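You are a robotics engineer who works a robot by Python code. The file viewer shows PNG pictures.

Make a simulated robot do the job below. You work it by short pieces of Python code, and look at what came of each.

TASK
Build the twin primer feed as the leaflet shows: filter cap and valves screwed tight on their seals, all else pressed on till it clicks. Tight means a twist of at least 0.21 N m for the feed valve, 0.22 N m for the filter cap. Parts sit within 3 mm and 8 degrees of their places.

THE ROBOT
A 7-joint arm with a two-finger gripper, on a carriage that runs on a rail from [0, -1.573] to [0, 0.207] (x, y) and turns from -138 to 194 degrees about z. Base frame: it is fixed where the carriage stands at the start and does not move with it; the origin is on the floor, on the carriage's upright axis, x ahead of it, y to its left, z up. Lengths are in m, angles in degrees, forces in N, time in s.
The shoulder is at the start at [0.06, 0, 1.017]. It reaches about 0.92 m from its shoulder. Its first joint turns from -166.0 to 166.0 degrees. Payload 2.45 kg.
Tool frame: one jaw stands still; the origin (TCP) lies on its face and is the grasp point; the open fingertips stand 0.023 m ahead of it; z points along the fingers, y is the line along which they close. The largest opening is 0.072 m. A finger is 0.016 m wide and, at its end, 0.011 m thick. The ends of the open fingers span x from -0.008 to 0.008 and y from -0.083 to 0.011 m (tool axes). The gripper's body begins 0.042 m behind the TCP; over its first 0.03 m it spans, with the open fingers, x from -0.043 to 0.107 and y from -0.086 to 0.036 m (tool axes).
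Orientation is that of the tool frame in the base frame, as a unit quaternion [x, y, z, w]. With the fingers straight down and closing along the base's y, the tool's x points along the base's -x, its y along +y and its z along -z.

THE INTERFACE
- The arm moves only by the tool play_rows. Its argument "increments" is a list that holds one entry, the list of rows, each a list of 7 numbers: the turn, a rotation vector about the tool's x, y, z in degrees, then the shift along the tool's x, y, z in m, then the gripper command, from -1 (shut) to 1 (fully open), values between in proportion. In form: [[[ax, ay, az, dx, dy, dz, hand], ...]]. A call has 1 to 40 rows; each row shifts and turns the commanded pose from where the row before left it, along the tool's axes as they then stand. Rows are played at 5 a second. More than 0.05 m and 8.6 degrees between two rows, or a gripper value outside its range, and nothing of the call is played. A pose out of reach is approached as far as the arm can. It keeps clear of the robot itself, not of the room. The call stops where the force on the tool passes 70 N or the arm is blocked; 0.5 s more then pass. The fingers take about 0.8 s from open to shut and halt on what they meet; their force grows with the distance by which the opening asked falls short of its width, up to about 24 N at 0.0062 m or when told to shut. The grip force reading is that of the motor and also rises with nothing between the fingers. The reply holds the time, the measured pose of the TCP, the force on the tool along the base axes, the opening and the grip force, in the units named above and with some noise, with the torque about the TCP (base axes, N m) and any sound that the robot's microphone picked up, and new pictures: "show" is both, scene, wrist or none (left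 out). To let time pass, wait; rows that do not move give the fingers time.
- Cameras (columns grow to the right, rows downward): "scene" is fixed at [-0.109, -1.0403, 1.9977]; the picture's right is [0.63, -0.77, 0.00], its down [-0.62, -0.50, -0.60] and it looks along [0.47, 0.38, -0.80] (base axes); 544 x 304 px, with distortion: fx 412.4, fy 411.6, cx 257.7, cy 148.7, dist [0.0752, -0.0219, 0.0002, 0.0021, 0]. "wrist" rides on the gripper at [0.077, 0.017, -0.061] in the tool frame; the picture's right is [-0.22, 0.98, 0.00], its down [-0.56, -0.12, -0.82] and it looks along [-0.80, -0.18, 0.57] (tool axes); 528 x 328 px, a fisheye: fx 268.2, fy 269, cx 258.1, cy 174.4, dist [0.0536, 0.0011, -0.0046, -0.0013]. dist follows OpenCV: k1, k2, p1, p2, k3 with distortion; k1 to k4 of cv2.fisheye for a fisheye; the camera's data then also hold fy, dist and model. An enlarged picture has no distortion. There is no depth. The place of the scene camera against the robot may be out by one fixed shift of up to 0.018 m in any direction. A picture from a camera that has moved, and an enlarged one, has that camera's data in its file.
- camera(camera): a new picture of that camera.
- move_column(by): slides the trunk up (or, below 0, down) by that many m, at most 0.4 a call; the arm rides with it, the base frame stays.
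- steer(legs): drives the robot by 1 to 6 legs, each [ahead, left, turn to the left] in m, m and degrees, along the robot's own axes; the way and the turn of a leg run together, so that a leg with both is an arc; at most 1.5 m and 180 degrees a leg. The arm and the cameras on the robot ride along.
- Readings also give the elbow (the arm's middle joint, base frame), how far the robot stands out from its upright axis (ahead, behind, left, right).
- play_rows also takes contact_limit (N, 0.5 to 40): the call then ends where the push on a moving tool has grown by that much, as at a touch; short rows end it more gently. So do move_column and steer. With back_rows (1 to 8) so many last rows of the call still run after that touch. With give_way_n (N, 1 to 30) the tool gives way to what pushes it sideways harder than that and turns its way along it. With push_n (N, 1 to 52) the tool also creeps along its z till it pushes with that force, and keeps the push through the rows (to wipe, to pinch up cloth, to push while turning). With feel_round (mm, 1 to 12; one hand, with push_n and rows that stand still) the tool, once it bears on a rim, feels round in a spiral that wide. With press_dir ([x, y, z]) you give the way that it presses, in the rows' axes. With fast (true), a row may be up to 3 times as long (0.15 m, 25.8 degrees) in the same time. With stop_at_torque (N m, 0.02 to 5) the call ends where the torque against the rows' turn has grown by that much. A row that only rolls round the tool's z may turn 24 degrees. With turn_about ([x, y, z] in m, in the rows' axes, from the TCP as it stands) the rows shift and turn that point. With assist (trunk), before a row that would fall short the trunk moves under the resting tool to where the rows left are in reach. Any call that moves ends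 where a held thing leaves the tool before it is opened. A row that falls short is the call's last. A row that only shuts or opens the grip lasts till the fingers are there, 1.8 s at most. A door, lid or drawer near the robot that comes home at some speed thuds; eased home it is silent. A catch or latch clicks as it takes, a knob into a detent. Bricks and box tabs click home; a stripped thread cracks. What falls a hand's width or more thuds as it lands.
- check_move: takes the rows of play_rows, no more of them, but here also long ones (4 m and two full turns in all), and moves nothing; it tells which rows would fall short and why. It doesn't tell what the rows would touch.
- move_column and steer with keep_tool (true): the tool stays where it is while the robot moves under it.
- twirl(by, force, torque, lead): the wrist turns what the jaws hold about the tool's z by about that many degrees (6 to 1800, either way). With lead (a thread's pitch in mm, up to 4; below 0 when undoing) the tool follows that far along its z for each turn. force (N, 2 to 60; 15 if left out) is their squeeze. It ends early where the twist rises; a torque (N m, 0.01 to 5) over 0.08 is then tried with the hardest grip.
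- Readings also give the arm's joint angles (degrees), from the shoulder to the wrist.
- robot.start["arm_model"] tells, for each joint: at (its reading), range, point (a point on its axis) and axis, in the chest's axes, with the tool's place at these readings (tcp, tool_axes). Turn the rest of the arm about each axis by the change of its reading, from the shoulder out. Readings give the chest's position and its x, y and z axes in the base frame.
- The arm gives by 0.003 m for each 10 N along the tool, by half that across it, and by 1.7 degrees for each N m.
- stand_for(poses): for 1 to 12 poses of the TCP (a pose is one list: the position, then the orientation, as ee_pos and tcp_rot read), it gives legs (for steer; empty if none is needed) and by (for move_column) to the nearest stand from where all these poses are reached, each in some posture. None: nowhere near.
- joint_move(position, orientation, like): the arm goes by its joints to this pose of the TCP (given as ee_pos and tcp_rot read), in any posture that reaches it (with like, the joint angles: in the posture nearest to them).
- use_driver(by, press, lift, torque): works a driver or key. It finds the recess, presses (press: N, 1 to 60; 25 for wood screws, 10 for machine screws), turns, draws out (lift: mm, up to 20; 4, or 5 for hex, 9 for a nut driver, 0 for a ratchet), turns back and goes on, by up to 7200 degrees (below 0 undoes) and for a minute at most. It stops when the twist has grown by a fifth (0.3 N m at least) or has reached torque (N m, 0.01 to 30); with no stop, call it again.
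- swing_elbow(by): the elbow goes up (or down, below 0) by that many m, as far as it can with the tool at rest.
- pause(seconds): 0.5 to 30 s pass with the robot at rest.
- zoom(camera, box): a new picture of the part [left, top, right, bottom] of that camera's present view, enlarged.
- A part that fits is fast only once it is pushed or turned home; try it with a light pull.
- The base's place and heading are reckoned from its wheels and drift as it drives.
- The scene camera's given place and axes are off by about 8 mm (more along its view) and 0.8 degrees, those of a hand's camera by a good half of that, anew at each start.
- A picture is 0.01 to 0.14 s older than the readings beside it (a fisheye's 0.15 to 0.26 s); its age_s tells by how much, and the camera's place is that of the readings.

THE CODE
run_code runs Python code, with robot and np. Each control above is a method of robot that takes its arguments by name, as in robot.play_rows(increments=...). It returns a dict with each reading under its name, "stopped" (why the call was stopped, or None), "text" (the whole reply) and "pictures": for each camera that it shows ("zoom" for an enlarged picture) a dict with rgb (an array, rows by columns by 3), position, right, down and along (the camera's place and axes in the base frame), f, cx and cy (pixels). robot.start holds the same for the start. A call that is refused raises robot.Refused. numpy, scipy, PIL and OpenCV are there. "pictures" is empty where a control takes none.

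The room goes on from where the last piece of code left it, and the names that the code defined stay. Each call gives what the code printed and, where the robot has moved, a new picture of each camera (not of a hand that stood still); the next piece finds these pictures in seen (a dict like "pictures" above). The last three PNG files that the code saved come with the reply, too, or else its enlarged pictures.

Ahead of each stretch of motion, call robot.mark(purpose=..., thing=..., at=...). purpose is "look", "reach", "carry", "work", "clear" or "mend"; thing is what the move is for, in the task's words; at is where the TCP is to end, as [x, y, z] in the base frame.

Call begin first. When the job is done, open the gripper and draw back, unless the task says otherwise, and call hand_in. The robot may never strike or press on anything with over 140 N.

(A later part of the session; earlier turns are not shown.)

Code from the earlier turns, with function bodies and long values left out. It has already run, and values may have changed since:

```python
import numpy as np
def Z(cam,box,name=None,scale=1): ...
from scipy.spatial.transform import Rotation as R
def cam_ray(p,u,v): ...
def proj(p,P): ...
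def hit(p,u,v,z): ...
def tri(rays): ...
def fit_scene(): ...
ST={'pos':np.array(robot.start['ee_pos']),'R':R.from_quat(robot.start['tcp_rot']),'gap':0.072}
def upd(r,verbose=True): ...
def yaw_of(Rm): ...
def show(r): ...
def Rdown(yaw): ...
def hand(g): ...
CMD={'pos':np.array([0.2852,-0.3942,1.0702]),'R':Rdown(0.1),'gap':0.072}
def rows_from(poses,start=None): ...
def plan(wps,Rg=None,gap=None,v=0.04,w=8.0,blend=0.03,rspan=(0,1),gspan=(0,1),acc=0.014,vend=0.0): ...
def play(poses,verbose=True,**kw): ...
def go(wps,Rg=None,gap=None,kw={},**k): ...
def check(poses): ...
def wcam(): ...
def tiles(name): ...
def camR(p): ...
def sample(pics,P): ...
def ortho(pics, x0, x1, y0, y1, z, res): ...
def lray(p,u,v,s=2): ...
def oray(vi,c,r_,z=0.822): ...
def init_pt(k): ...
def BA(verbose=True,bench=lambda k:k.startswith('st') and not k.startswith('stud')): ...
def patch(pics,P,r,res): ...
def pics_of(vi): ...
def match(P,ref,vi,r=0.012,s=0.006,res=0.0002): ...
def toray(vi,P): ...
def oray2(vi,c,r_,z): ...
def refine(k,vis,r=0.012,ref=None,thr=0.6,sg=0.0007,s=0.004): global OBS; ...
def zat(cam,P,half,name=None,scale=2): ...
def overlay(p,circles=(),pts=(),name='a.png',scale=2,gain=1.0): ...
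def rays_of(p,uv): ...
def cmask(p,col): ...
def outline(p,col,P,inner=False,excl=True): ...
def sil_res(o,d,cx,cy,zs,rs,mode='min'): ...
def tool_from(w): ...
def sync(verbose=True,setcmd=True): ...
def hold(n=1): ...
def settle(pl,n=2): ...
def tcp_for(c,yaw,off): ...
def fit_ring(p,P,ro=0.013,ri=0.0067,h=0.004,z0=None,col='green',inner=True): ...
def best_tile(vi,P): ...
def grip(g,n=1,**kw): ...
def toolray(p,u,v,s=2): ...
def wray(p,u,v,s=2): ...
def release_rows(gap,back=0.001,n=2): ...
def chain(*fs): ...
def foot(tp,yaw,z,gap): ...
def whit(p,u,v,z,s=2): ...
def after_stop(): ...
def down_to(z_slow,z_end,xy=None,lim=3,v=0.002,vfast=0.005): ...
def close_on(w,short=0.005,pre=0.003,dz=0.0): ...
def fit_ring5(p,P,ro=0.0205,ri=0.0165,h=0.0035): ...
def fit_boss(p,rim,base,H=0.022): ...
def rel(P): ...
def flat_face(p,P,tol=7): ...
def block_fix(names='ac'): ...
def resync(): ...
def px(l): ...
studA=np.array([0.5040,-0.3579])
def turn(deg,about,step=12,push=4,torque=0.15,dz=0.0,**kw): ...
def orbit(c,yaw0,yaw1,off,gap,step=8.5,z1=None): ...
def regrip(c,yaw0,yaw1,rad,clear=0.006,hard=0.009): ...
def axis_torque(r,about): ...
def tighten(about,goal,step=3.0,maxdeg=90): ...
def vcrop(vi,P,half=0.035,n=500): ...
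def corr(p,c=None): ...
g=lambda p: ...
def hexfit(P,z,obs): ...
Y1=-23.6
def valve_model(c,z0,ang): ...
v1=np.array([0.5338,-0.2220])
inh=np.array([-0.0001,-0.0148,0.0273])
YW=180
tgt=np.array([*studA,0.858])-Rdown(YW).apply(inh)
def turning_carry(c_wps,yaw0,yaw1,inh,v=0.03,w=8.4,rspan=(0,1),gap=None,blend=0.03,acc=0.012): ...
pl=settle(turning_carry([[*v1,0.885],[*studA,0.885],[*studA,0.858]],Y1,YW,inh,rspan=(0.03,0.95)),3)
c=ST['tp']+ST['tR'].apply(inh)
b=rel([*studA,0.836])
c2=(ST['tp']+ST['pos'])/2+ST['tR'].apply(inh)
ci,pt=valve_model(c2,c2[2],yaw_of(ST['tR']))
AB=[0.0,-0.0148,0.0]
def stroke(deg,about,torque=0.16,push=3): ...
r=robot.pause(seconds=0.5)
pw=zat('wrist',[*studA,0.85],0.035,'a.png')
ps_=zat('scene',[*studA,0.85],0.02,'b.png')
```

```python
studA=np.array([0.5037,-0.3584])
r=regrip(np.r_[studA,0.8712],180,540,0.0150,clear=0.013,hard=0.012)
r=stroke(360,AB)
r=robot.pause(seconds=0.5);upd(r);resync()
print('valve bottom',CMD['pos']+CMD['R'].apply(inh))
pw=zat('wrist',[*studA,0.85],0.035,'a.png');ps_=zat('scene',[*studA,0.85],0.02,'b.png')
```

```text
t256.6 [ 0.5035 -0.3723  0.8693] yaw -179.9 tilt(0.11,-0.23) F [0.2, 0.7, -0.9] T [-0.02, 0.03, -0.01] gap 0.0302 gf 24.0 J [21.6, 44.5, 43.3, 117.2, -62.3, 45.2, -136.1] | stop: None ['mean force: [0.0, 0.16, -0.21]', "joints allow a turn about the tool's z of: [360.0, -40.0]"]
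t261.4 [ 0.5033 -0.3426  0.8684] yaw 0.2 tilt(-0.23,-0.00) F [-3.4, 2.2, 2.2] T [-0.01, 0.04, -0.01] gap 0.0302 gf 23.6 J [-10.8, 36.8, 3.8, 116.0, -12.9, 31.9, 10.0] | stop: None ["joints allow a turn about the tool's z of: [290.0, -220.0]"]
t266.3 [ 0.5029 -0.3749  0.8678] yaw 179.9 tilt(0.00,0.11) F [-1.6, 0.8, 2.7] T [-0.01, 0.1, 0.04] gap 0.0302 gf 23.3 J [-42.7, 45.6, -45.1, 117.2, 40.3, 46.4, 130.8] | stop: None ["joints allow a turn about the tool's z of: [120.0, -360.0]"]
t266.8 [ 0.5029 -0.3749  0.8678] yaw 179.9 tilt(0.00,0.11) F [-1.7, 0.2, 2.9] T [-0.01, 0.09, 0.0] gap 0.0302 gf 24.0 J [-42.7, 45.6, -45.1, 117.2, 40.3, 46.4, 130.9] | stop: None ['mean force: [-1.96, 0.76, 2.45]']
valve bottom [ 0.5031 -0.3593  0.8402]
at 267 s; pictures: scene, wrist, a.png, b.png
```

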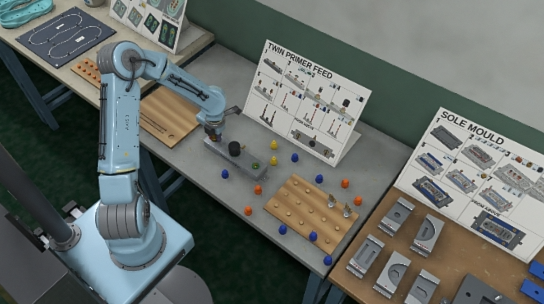

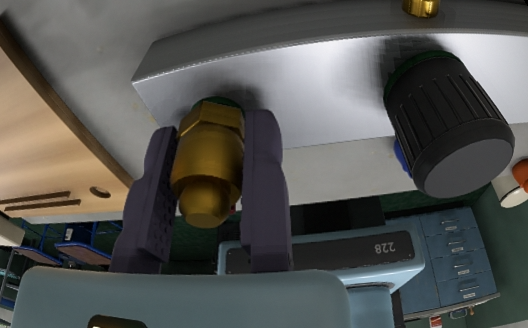

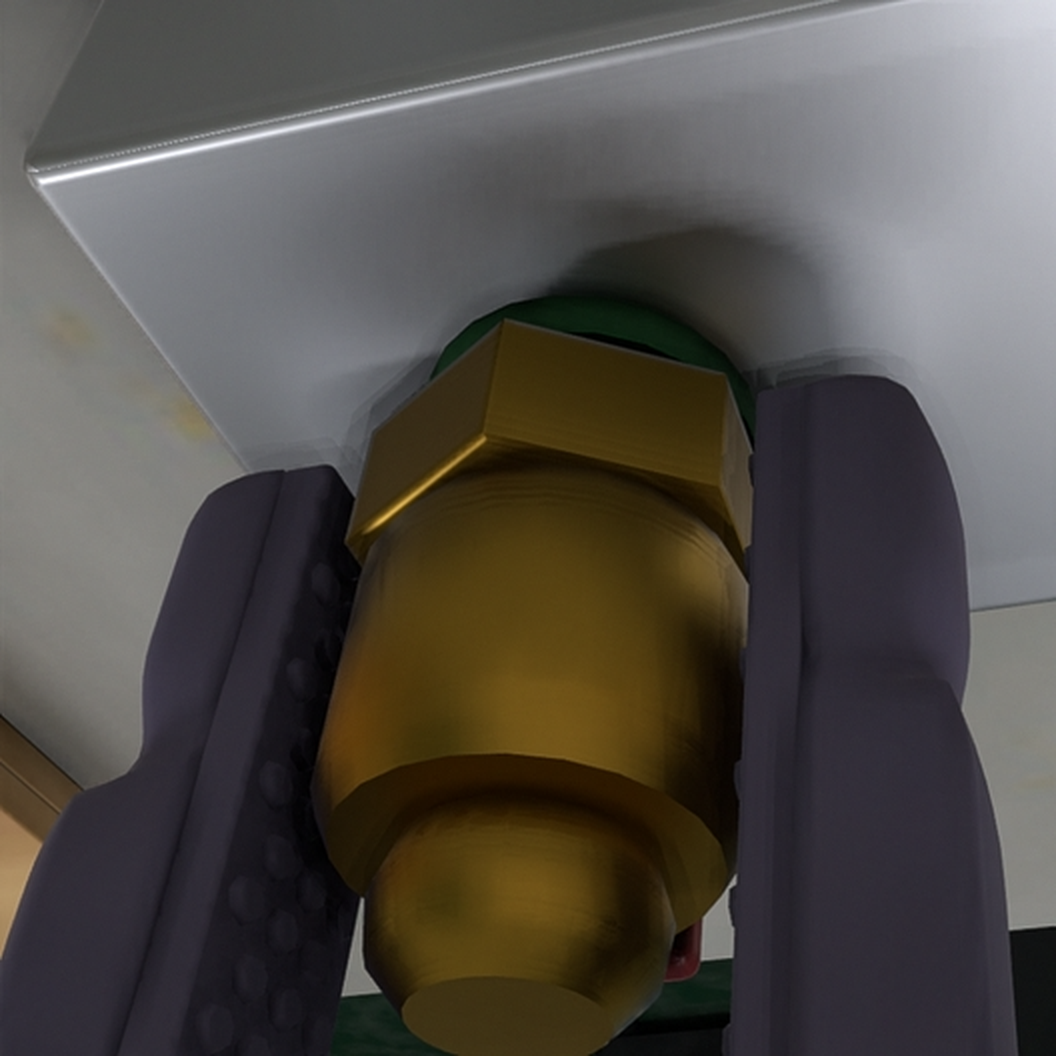

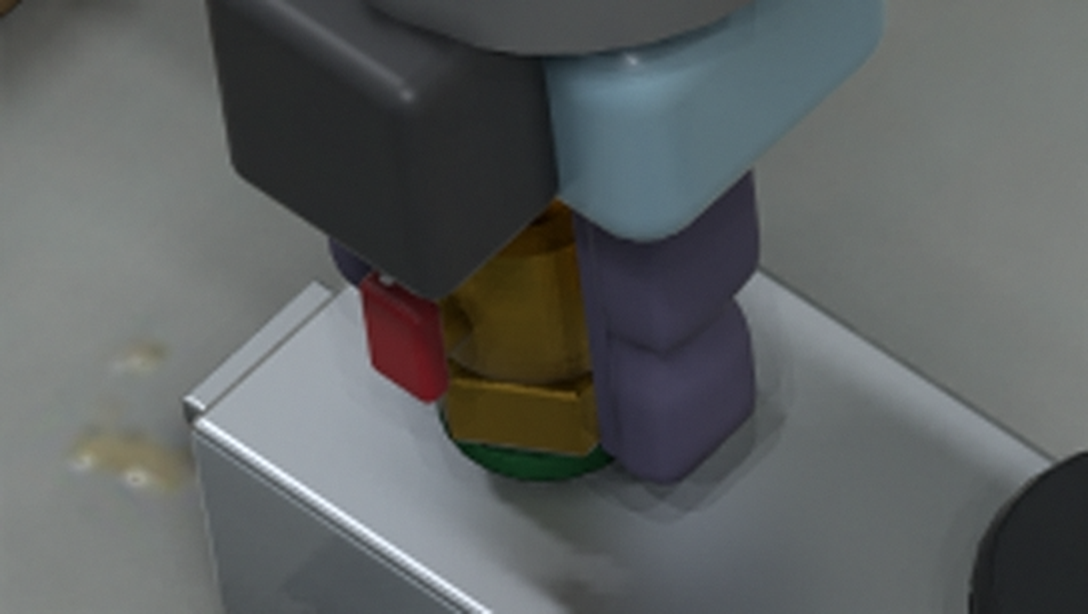

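```python
r=regrip(np.r_[studA,0.8700],180,540,0.0150,clear=0.013,hard=0.012)
r=turn(310,AB,step=8.5,push=3,torque=0.15)
if not r['stopped']: r=turn(90,AB,step=4,push=3,torque=0.15)
r=robot.pause(seconds=0.5);upd(r);resync()
pw=zat('wrist',[*studA,0.85],0.035,'a.png');ps_=zat('scene',[*studA,0.85],0.02,'b.png')
```

```text
t278.3 [ 0.5044 -0.3729  0.8689] yaw -179.5 tilt(0.12,-0.69) F [-1.3, -3.6, 0.7] T [-0.08, -0.02, 0.02] gap 0.0304 gf 24.5 J [20.1, 43.8, 41.3, 117.0, -60.5, 44.4, -137.4] | stop: None ['mean force: [-0.28, -3.1, 0.06]', "joints allow a turn about the tool's z of: [360.0, -40.0]"]
t286.6 [ 0.5155 -0.3663  0.8675] yaw -129.7 tilt(0.00,0.00) F [-0.7, -0.2, 3.8] T [-0.02, 0.0, 0.05] gap 0.0304 gf 23.6 J [-35.2, 42.4, -33.7, 114.6, 29.7, 40.8, 93.6] | stop: None ["joints allow a turn about the tool's z of: [170.0, -350.0]"]
t291.8 [ 0.4965 -0.3707  0.8664] yaw 151.0 tilt(-0.06,-0.22) F [0.1, -0.4, 0.3] T [0.01, 0.07, -0.2] gap 0.0283 gf 23.6 J [-49.6, 50.8, -55.1, 118.4, 46.9, 53.7, 150.7] | stop: stopped in row 22: the torque grew by the amount asked; the commanded pose is now the measured one ["joints allow a turn about the tool's z of: [90.0, -360.0]", 'stopped in row 22: the torque grew by the amount asked; the commanded pose is now the measured one']
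t292.4 [ 0.4965 -0.3708  0.8664] yaw 151.4 tilt(-0.06,-0.22) F [0.2, 0.4, 0.8] T [0.0, -0.06, -0.11] gap 0.0283 gf 23.5 J [-49.6, 50.7, -55.0, 118.4, 47.0, 53.7, 150.6] | stop: None ['mean force: [0.45, -0.15, 0.2]']
at 292 s; pictures: scene, wrist, a.png, b.png
```

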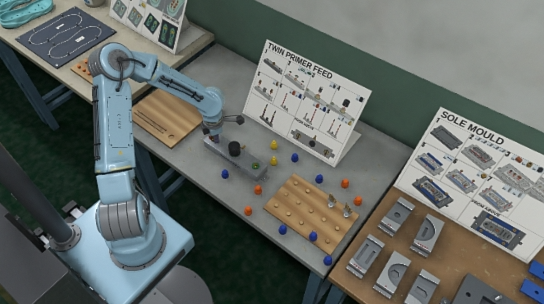

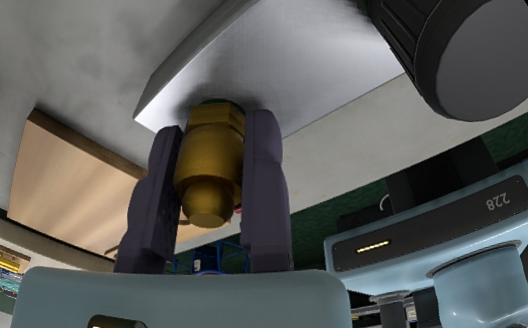

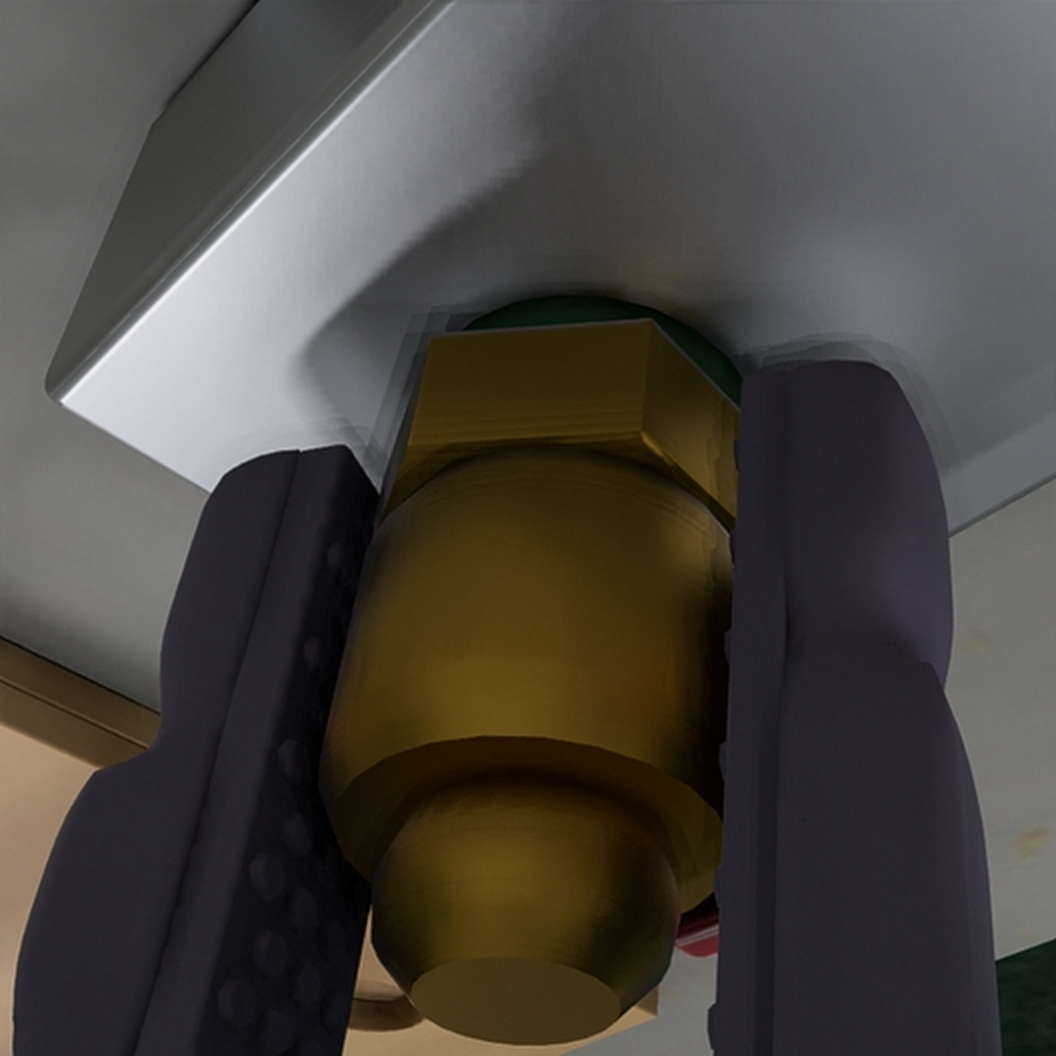

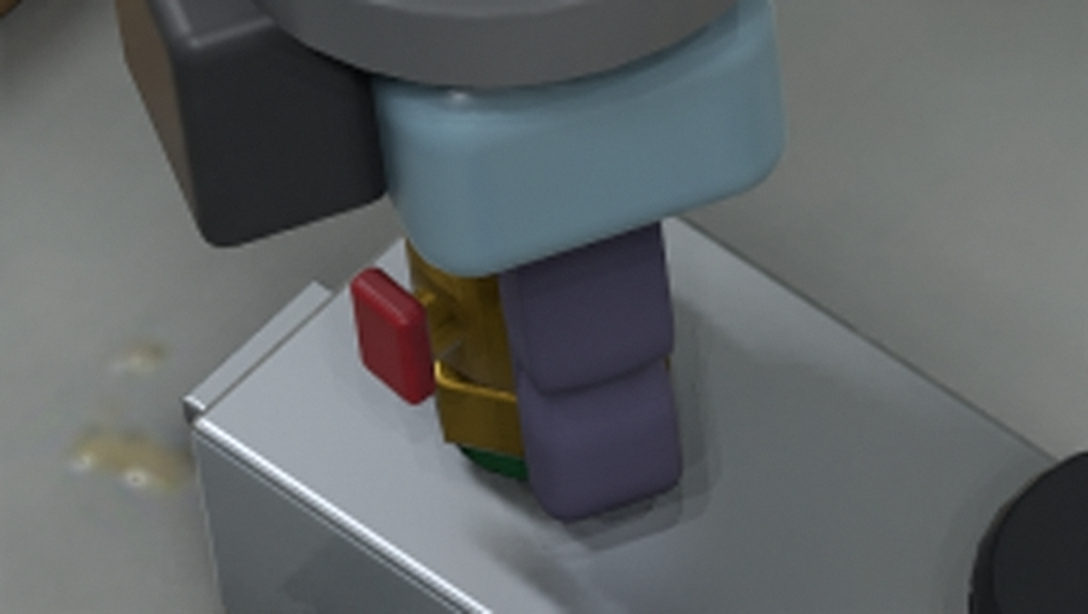

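```python
sync(setcmd=False)
def hex_angle(p,obs,z):
    Q=np.array([whit(p,u,v,z) for u,v in obs]);d=Q[1]-Q[0];return (np.degrees(np.arctan2(d[1],d[0])))%60,np.linalg.norm(d)
print(hex_angle(pw,[(430,337),(651,318)],0.840))
def tstep(about,deg,n=2):
    rows=[[0,0,deg/n,0,0,0,-1]]*n+[[0,0,0,0,0,0,-1]]*2;CMD['gap']=0.0
    r=robot.play_rows(increments=[rows],turn_about=[float(a) for a in about]);upd(r,False)
    print('yaw %.1f'%yaw_of(ST['R']),'T %.3f'%axis_torque(r,about),r['torque'],r.get('mean force'),r['finger_gap'],r['grasp_force'],r['stopped'],[l for l in r['text'].split('\n') if 'sound' in l or 'heard' in l or 'crack' in l or 'click' in l]);return r
for i in range(2):
    r=tstep([0,-0.0142,0],4)
    if axis_torque(r,[0,-0.0142,0])>0.30: break
pw=zat('wrist',[*studA,0.85],0.035,'a.png');ps_=zat('scene',[*studA,0.85],0.02,'b.png')
```

```text
tool [ 0.4968 -0.3706  0.8656] minus cmd mm [ 0.15  0.12 -0.39] rot err [ 0.05 -0.01 -0.12] yaw 151.16
(np.float64(54.790862319466), np.float64(0.015689891818483046))
yaw 148.0 T 0.247 [-0.03, 0.12, 0.23] [0.11, -2.12, -0.2] 0.0283 23.2 None []
yaw 144.5 T 0.537 [0.0, 0.0, 0.52] [0.11, -1.92, 0.35] 0.0283 23.8 None []
at 294 s; pictures: scene, wrist, a.png, b.png
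```

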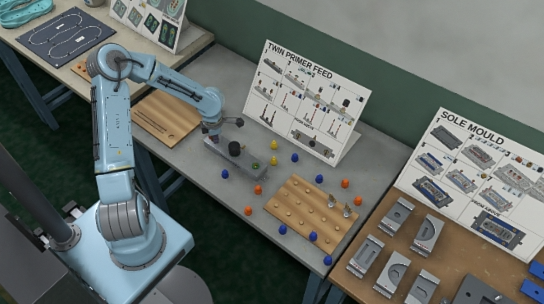

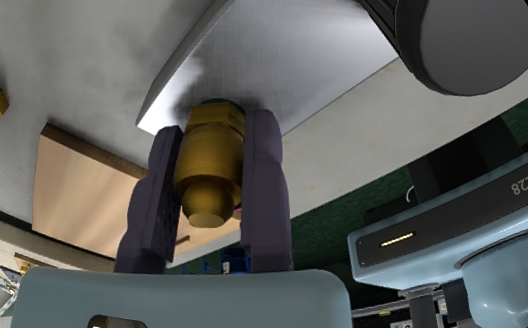

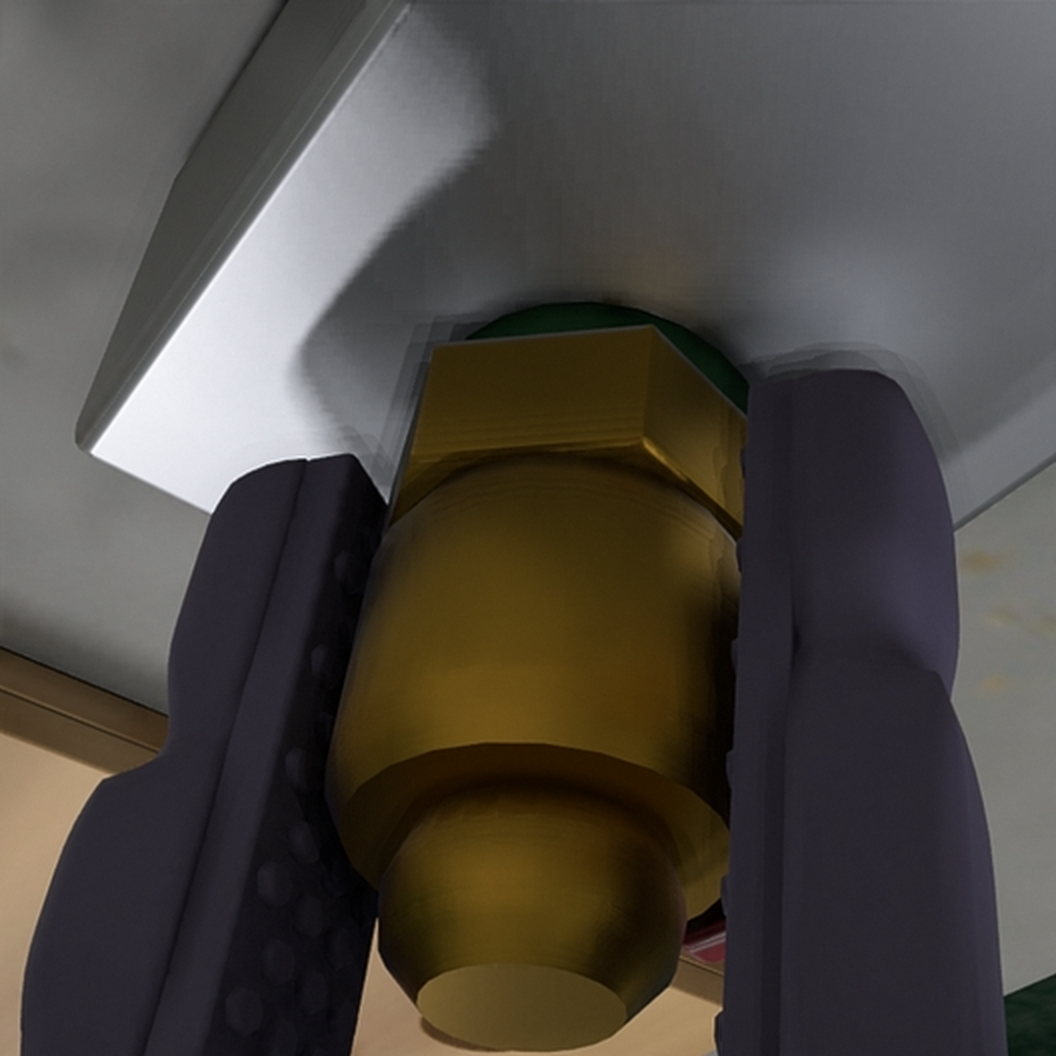

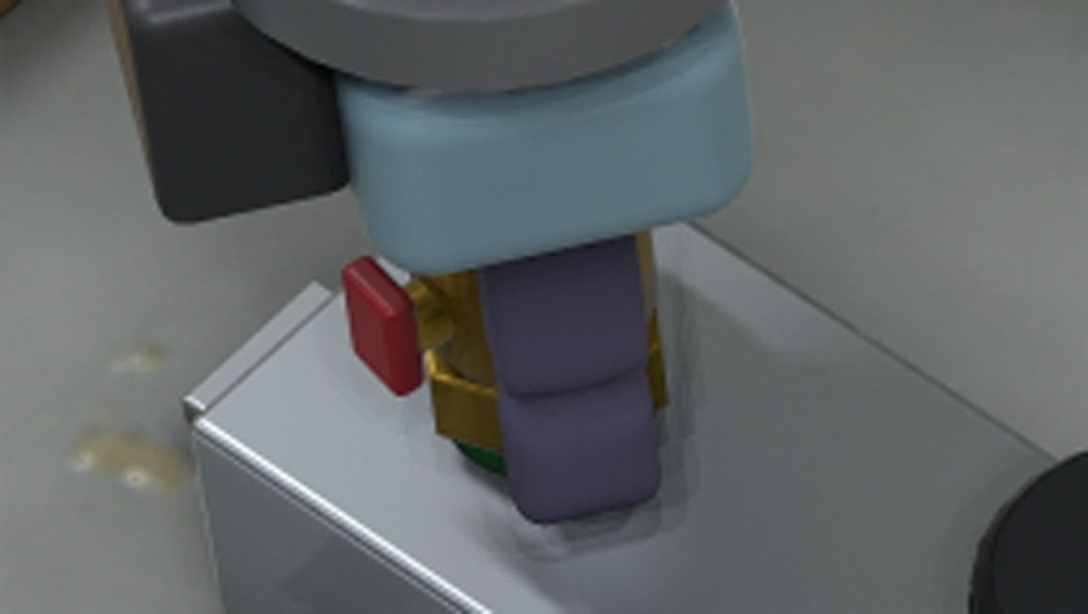

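```python
Ts=[]
for i in range(2):
    r=robot.pause(seconds=0.5);upd(r,False);Ts.append(axis_torque(r,[0,-0.0142,0]))
print(Ts);sync(setcmd=False)
ph=zat('wrist',rel([0.516,-0.364,0.843]),0.014,'a.png')
pe=zat('wrist',rel([0.532,-0.345,0.836]),0.03,'b.png')
```

```text
[np.float64(0.30281629758544437), np.float64(0.2571245838665608)]
tool [ 0.4953 -0.3701  0.8658] minus cmd mm [-1.34  0.54 -0.21] rot err [ 0.06  0.05 -7.26] yaw 144.02
at 295 s; pictures: scene, wrist, a.png, b.png
```

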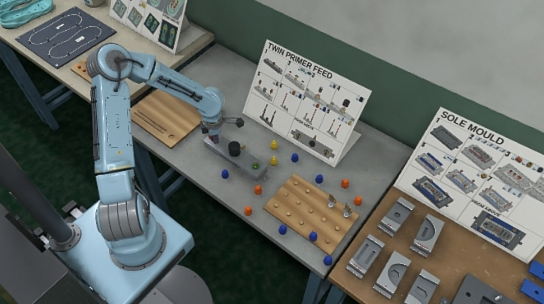

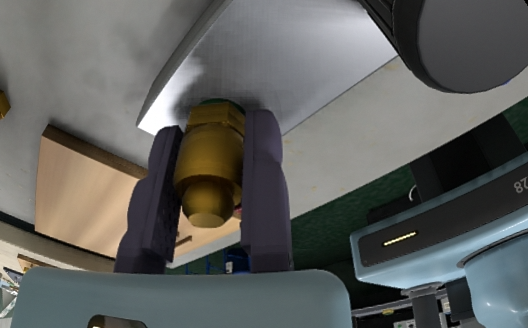

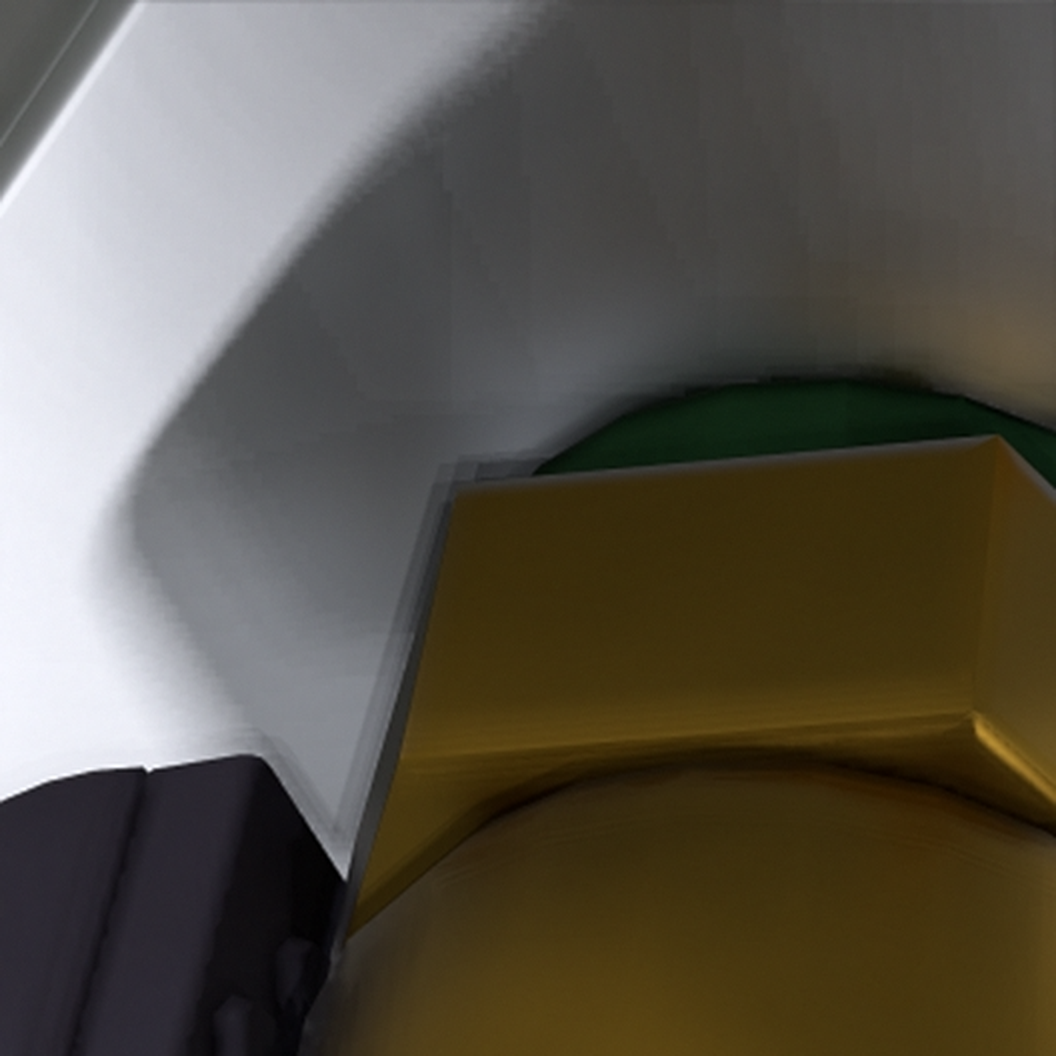

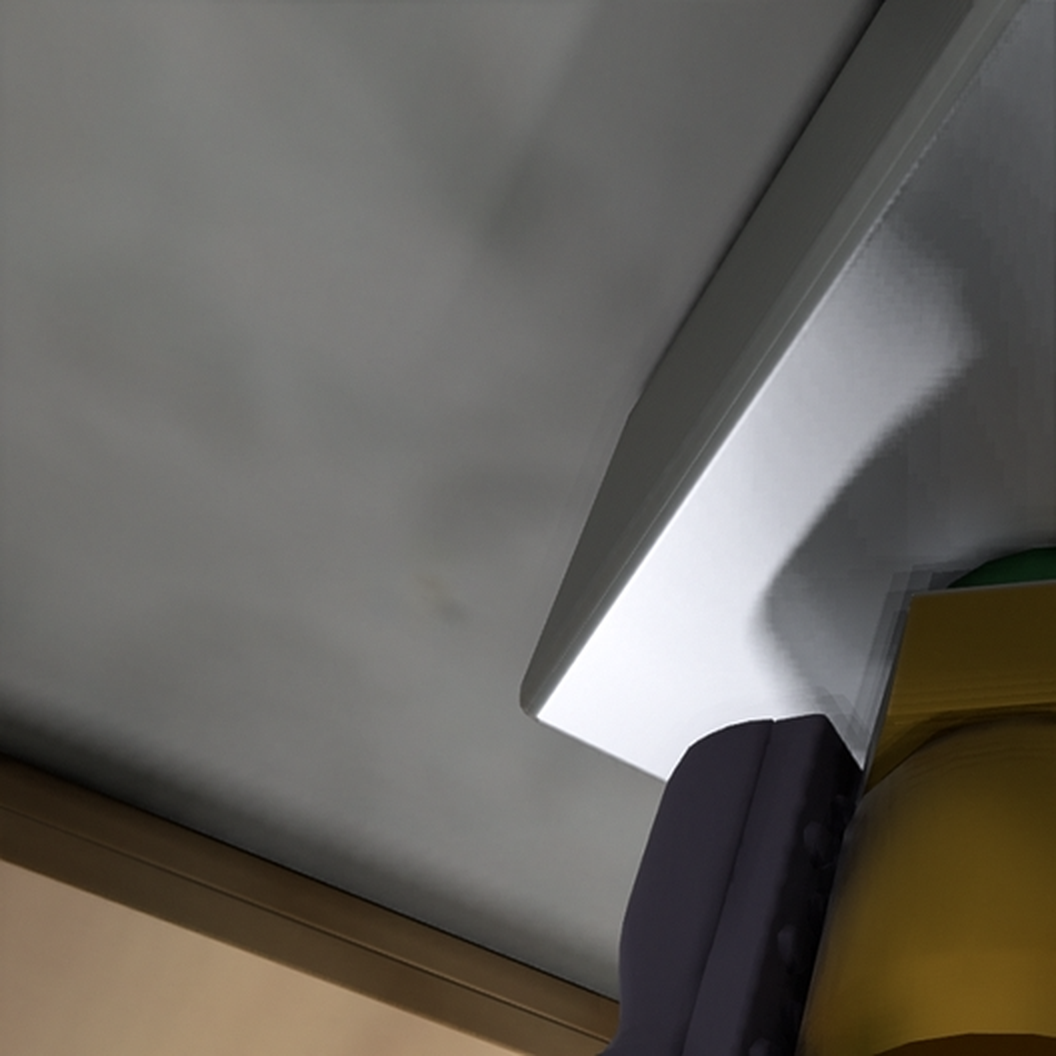

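```python
print('hex',hex_angle(ph,[(456,488),(997,435)],0.840))
Q=np.array([whit(pe,u,v,0.836) for u,v in [(538,714),(1020,0)]]);d=Q[1]-Q[0];print('block edge',np.degrees(np.arctan2(d[1],d[0])))
Z('scene',[296,126,316,140],'a.png',2)
```

```text
hex (np.float64(48.44109664655335), np.float64(0.015662775694786038))
block edge -89.96240232165873
at 295 s; pictures: a.png
```

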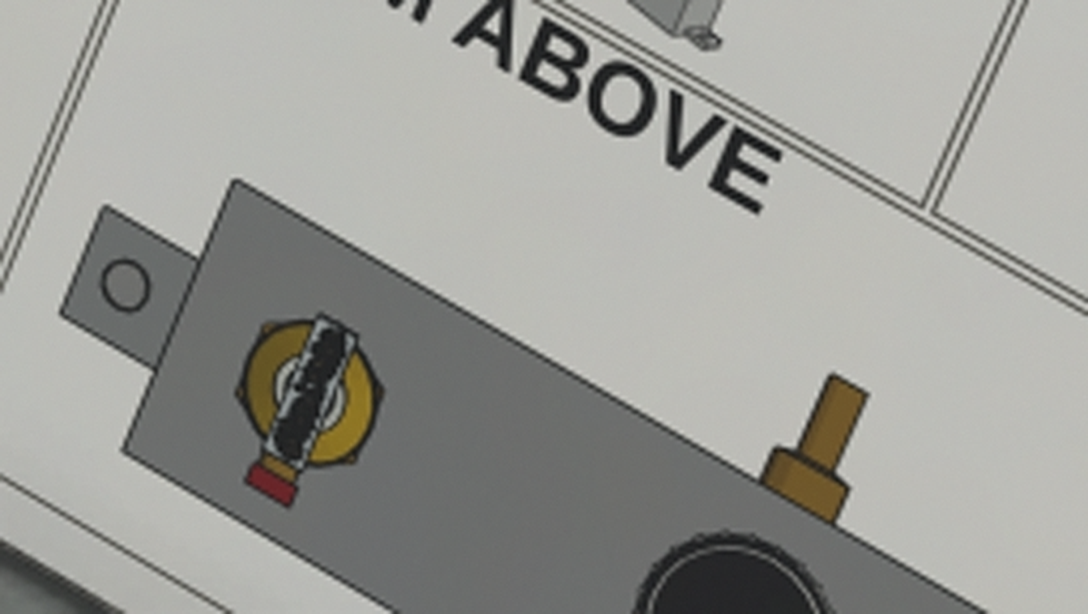

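```python
resync();CMD['gap']=0.0283
robot.mark(purpose='clear',thing='feed valve',at=[*CMD['pos'][:2],0.92])
r=play(release_rows(0.040,back=0.003),verbose=False)
v2=np.array([0.6365,-0.2447]);Y2=94.0;off=np.array([0,-0.0168,0])
robot.mark(purpose='reach',thing='second feed valve',at=tcp_for([*v2,0.8272],Y2,0.0168).tolist())
y0=yaw_of(CMD['R'])-360
def up_by(h,v=0.02): return plan([CMD['pos']+[0,0,h]],v=v,acc=0.007,vend=0.6)
pl=chain(lambda:up_by(0.05),lambda:settle(turning_carry([[*studA,0.93],[*v2,0.93],[*v2,0.883]],y0,Y2,off,rspan=(0,0.93)),3))
print(len(pl),check(pl[:40]))
r=play(pl);sync(setcmd=False)
v=tiles('over_v2')
pw=zat('wrist',[*v2,0.823],0.035)
b=rel([*v2,0.800]);overlay(pw,*valve_model(b,b[2],116.5),name='a.png')
ps_=zat('scene',[*studA,0.86],0.03,'b.png')
```

```text
49 every row is in reach
t304.5 [ 0.6203 -0.2409  0.9127] yaw 72.2 tilt(-0.21,-0.30) F [-0.8, 0.2, -0.3] T [0.02, -0.01, 0.0] gap 0.0404 gf 0.1 J [-12.6, 47.8, 13.6, 81.6, -29.6, 61.3, -58.4] | stop: None ["joints allow a turn about the tool's z of: [340.0, -130.0]"]
t306.4 [ 0.6197 -0.2461  0.8828] yaw 93.4 tilt(-0.15,-0.49) F [0.7, -0.5, -0.1] T [0.01, -0.01, 0.0] gap 0.0404 gf 0.1 J [-9.6, 50.4, 17.9, 83.3, -34.1, 57.7, -75.0] | stop: None ['mean force: [0.29, -0.02, 0.36]', "joints allow a turn about the tool's z of: [360.0, -110.0]"]
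tool [ 0.6202 -0.2456  0.8832] minus cmd mm [0.44 0.27 0.17] rot err [-0.33 -0.06 -0.61] yaw 93.39
at 306 s; pictures: scene, wrist, a.png, b.png
```

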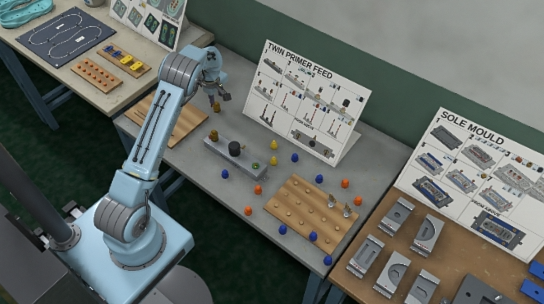

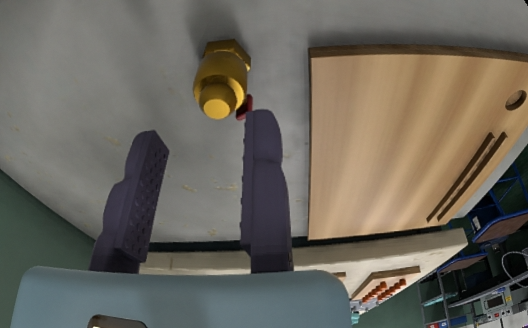

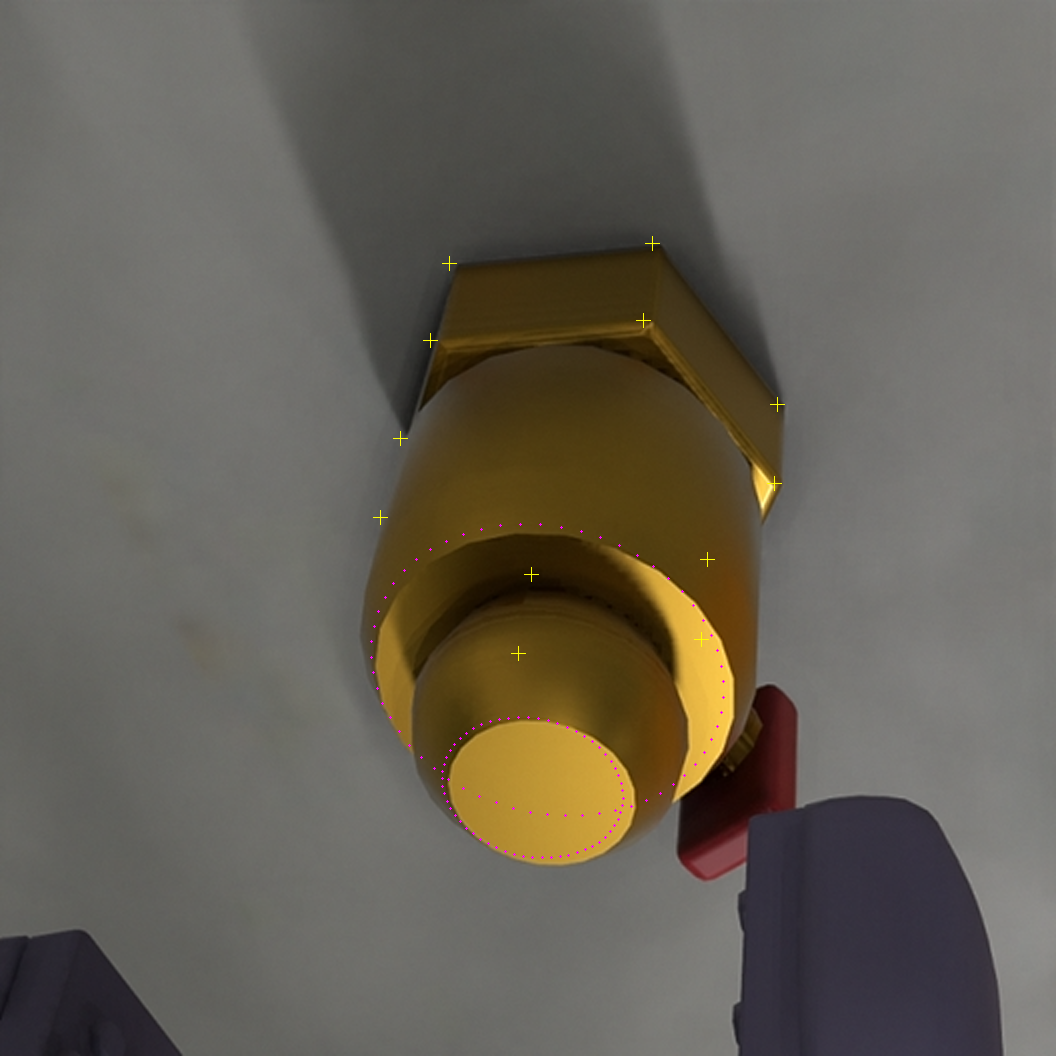

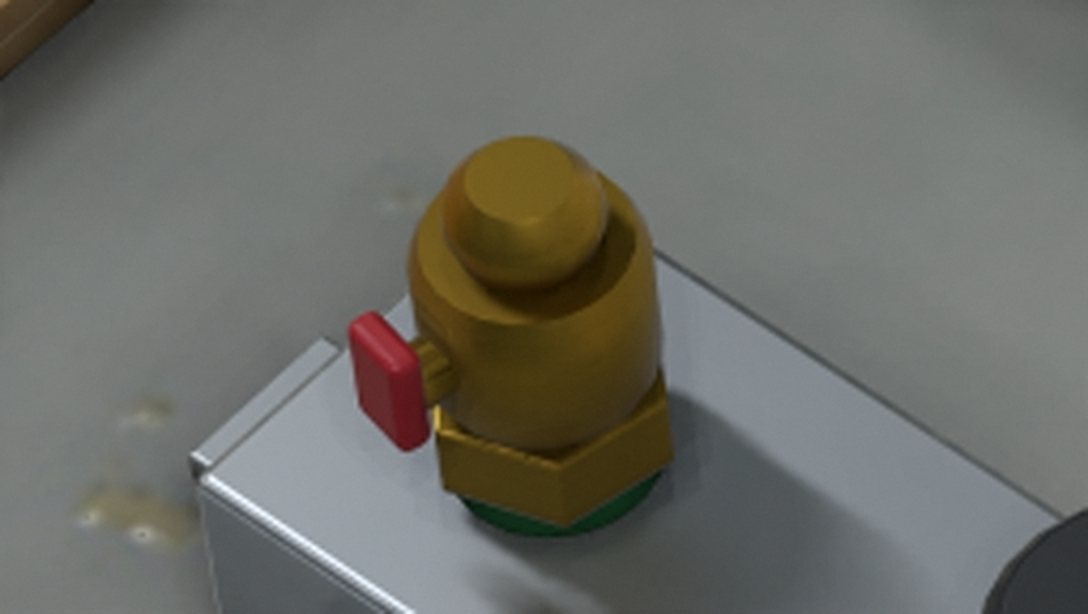

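```python
resync();v2=np.array([0.6359,-0.2446])
t7=tcp_for([*v2,0.8272],Y2,0.0165)
r=go([[*t7[:2],0.872],t7],Rdown(Y2),v=0.012,acc=0.005,rspan=(0,0.3))
r=close_on(0.029,short=0.011);r=robot.pause(seconds=0.5);upd(r);sync(setcmd=False)
pw=zat('wrist',[*v2,0.823],0.035)
inh=np.array([0,-(r['finger_gap']/2+0.0000),(ST['tp'][2]+ST['pos'][2])/2-0.800]);c=ST['tp']+ST['tR'].apply(inh)
overlay(pw,*valve_model(c,c[2],yaw_of(ST['tR'])+22.5),name='a.png');print(inh)
```

```text
t308.1 [ 0.6194 -0.2461  0.8271] yaw 94.0 tilt(0.07,0.25) F [-1.0, 0.6, 0.6] T [-0.02, 0.01, 0.0] gap 0.0404 gf 0.0 J [-9.7, 55.5, 17.3, 84.1, -33.8, 50.5, -72.1] | stop: None ["joints allow a turn about the tool's z of: [360.0, -110.0]"]
t309.3 [ 0.6195 -0.2461  0.8273] yaw 94.0 tilt(0.07,0.25) F [-0.1, 0.1, -0.7] T [0.01, -0.02, 0.0] gap 0.0283 gf 24.3 J [-9.7, 55.5, 17.3, 84.1, -33.8, 50.5, -72.1] | stop: None ['mean force: [0.23, -0.03, -0.01]', "joints allow a turn about the tool's z of: [360.0, -110.0]"]
t309.8 [ 0.6194 -0.2461  0.8273] yaw 94.0 tilt(0.07,0.25) F [0.0, -0.1, -0.6] T [0.01, -0.01, 0.02] gap 0.0283 gf 24.2 J [-9.7, 55.5, 17.3, 84.1, -33.8, 50.5, -72.1] | stop: None ['mean force: [0.5, -0.23, -0.01]']
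tool [ 0.6207 -0.2466  0.8267] minus cmd mm [ 1.28 -0.84 -0.52] rot err [ 0.27 -0.07 -0.26] yaw 93.74
[ 0.     -0.0141  0.027 ]
at 310 s; pictures: scene, wrist, a.png
```

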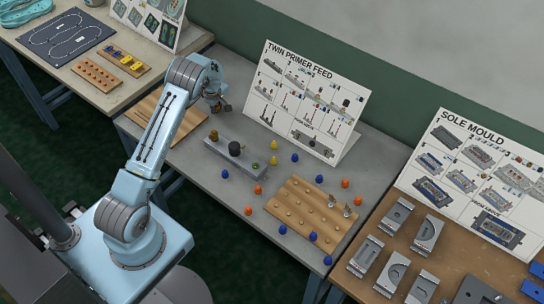

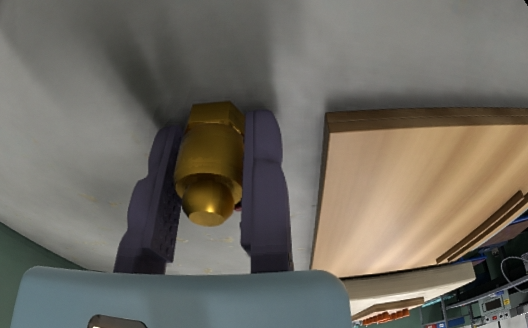

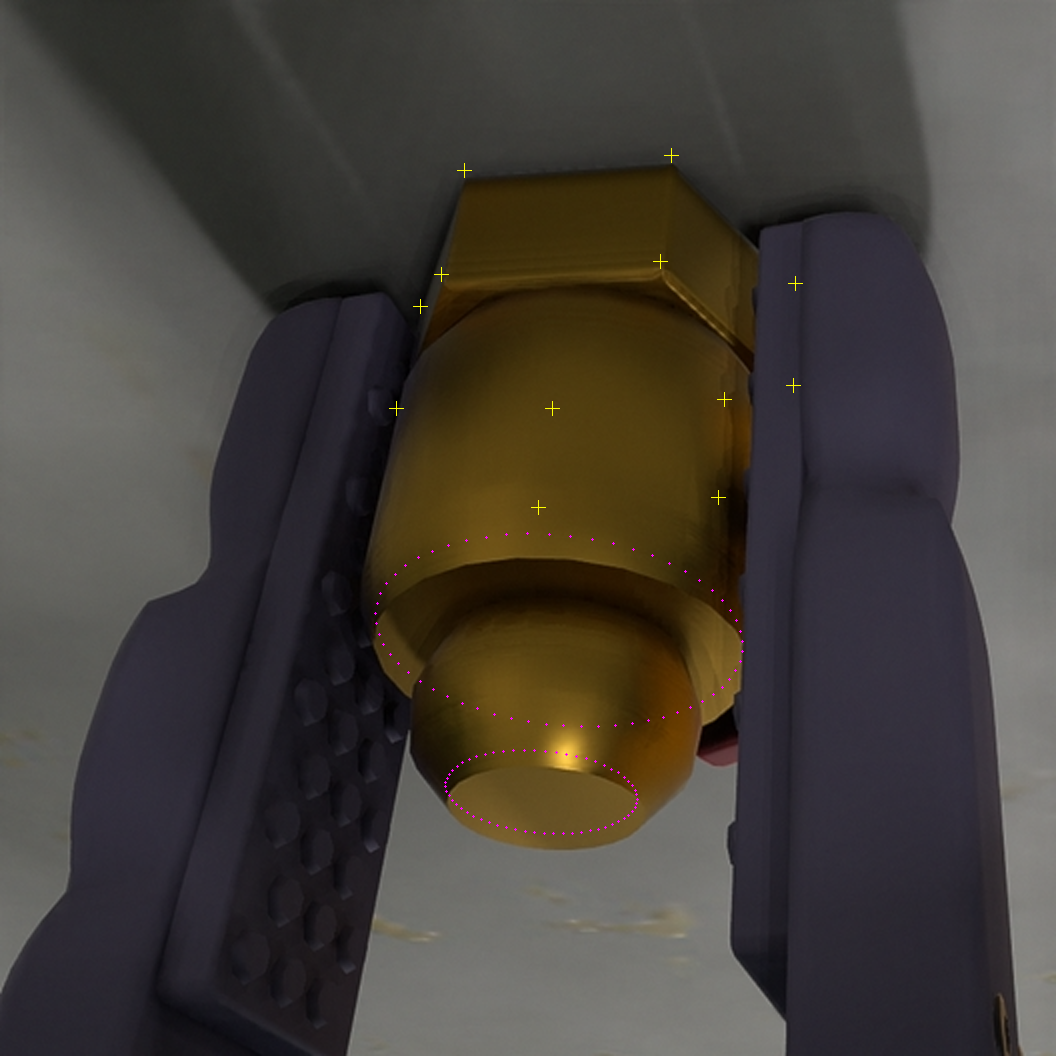

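```python
inh=np.array([-0.0006,-0.0142,0.0265]);YW=169.0;studB=np.array([0.5040,-0.5483])
robot.mark(purpose='carry',thing='second feed valve',at=tcp_for([*studB,0.872],YW,0.0142).tolist())
pl=settle(turning_carry([[*v2,0.90],[*studB,0.905],[*studB,0.860]],Y2,YW,inh,rspan=(0.15,0.9),v=0.035),3)
print(len(pl),check(pl))
r=play(pl);sync(setcmd=False)
pw=zat('wrist',[*studB,0.856],0.035)
c=ST['tp']+ST['tR'].apply(inh);b=rel([*studB,0.836]);print(c,b)
ci,pt=valve_model(c,c[2],yaw_of(ST['tR'])+22.5)
overlay(pw,ci+[(*b[:2],b[2]+0.013,0.005),(*b[:2],b[2]+0.004,0.006)],pt,name='a.png')
ps_=zat('scene',[*studB,0.86],0.03);c2=(ST['tp']+ST['pos'])/2+ST['tR'].apply(inh);print(c2)
ci,pt=valve_model(c2,c2[2],yaw_of(ST['tR'])+22.5)
overlay(ps_,ci+[(*studB,0.849,0.005),(*studB,0.84,0.006)],pt,name='b.png')
```

```text
18 every row is in reach
t313.5 [ 0.5037 -0.5634  0.8853] yaw 169.1 tilt(0.01,0.11) F [0.2, 0.0, -1.7] T [-0.01, 0.03, 0.02] gap 0.0283 gf 24.1 J [39.4, 39.7, 34.1, 115.6, -48.2, 41.7, -159.9] | stop: None ['mean force: [0.02, -0.18, -1.36]', "joints allow a turn about the tool's z of: [360.0, -20.0]"]
tool [ 0.5045 -0.562   0.8859] minus cmd mm [ 2.67  0.34 -0.56] rot err [0.22 0.02 0.03] yaw 169.03
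[ 0.5067 -0.5479  0.8595] [ 0.5044 -0.5476  0.8363]
[ 0.5062 -0.5485  0.8592]
at 314 s; pictures: scene, wrist, a.png, b.png
```

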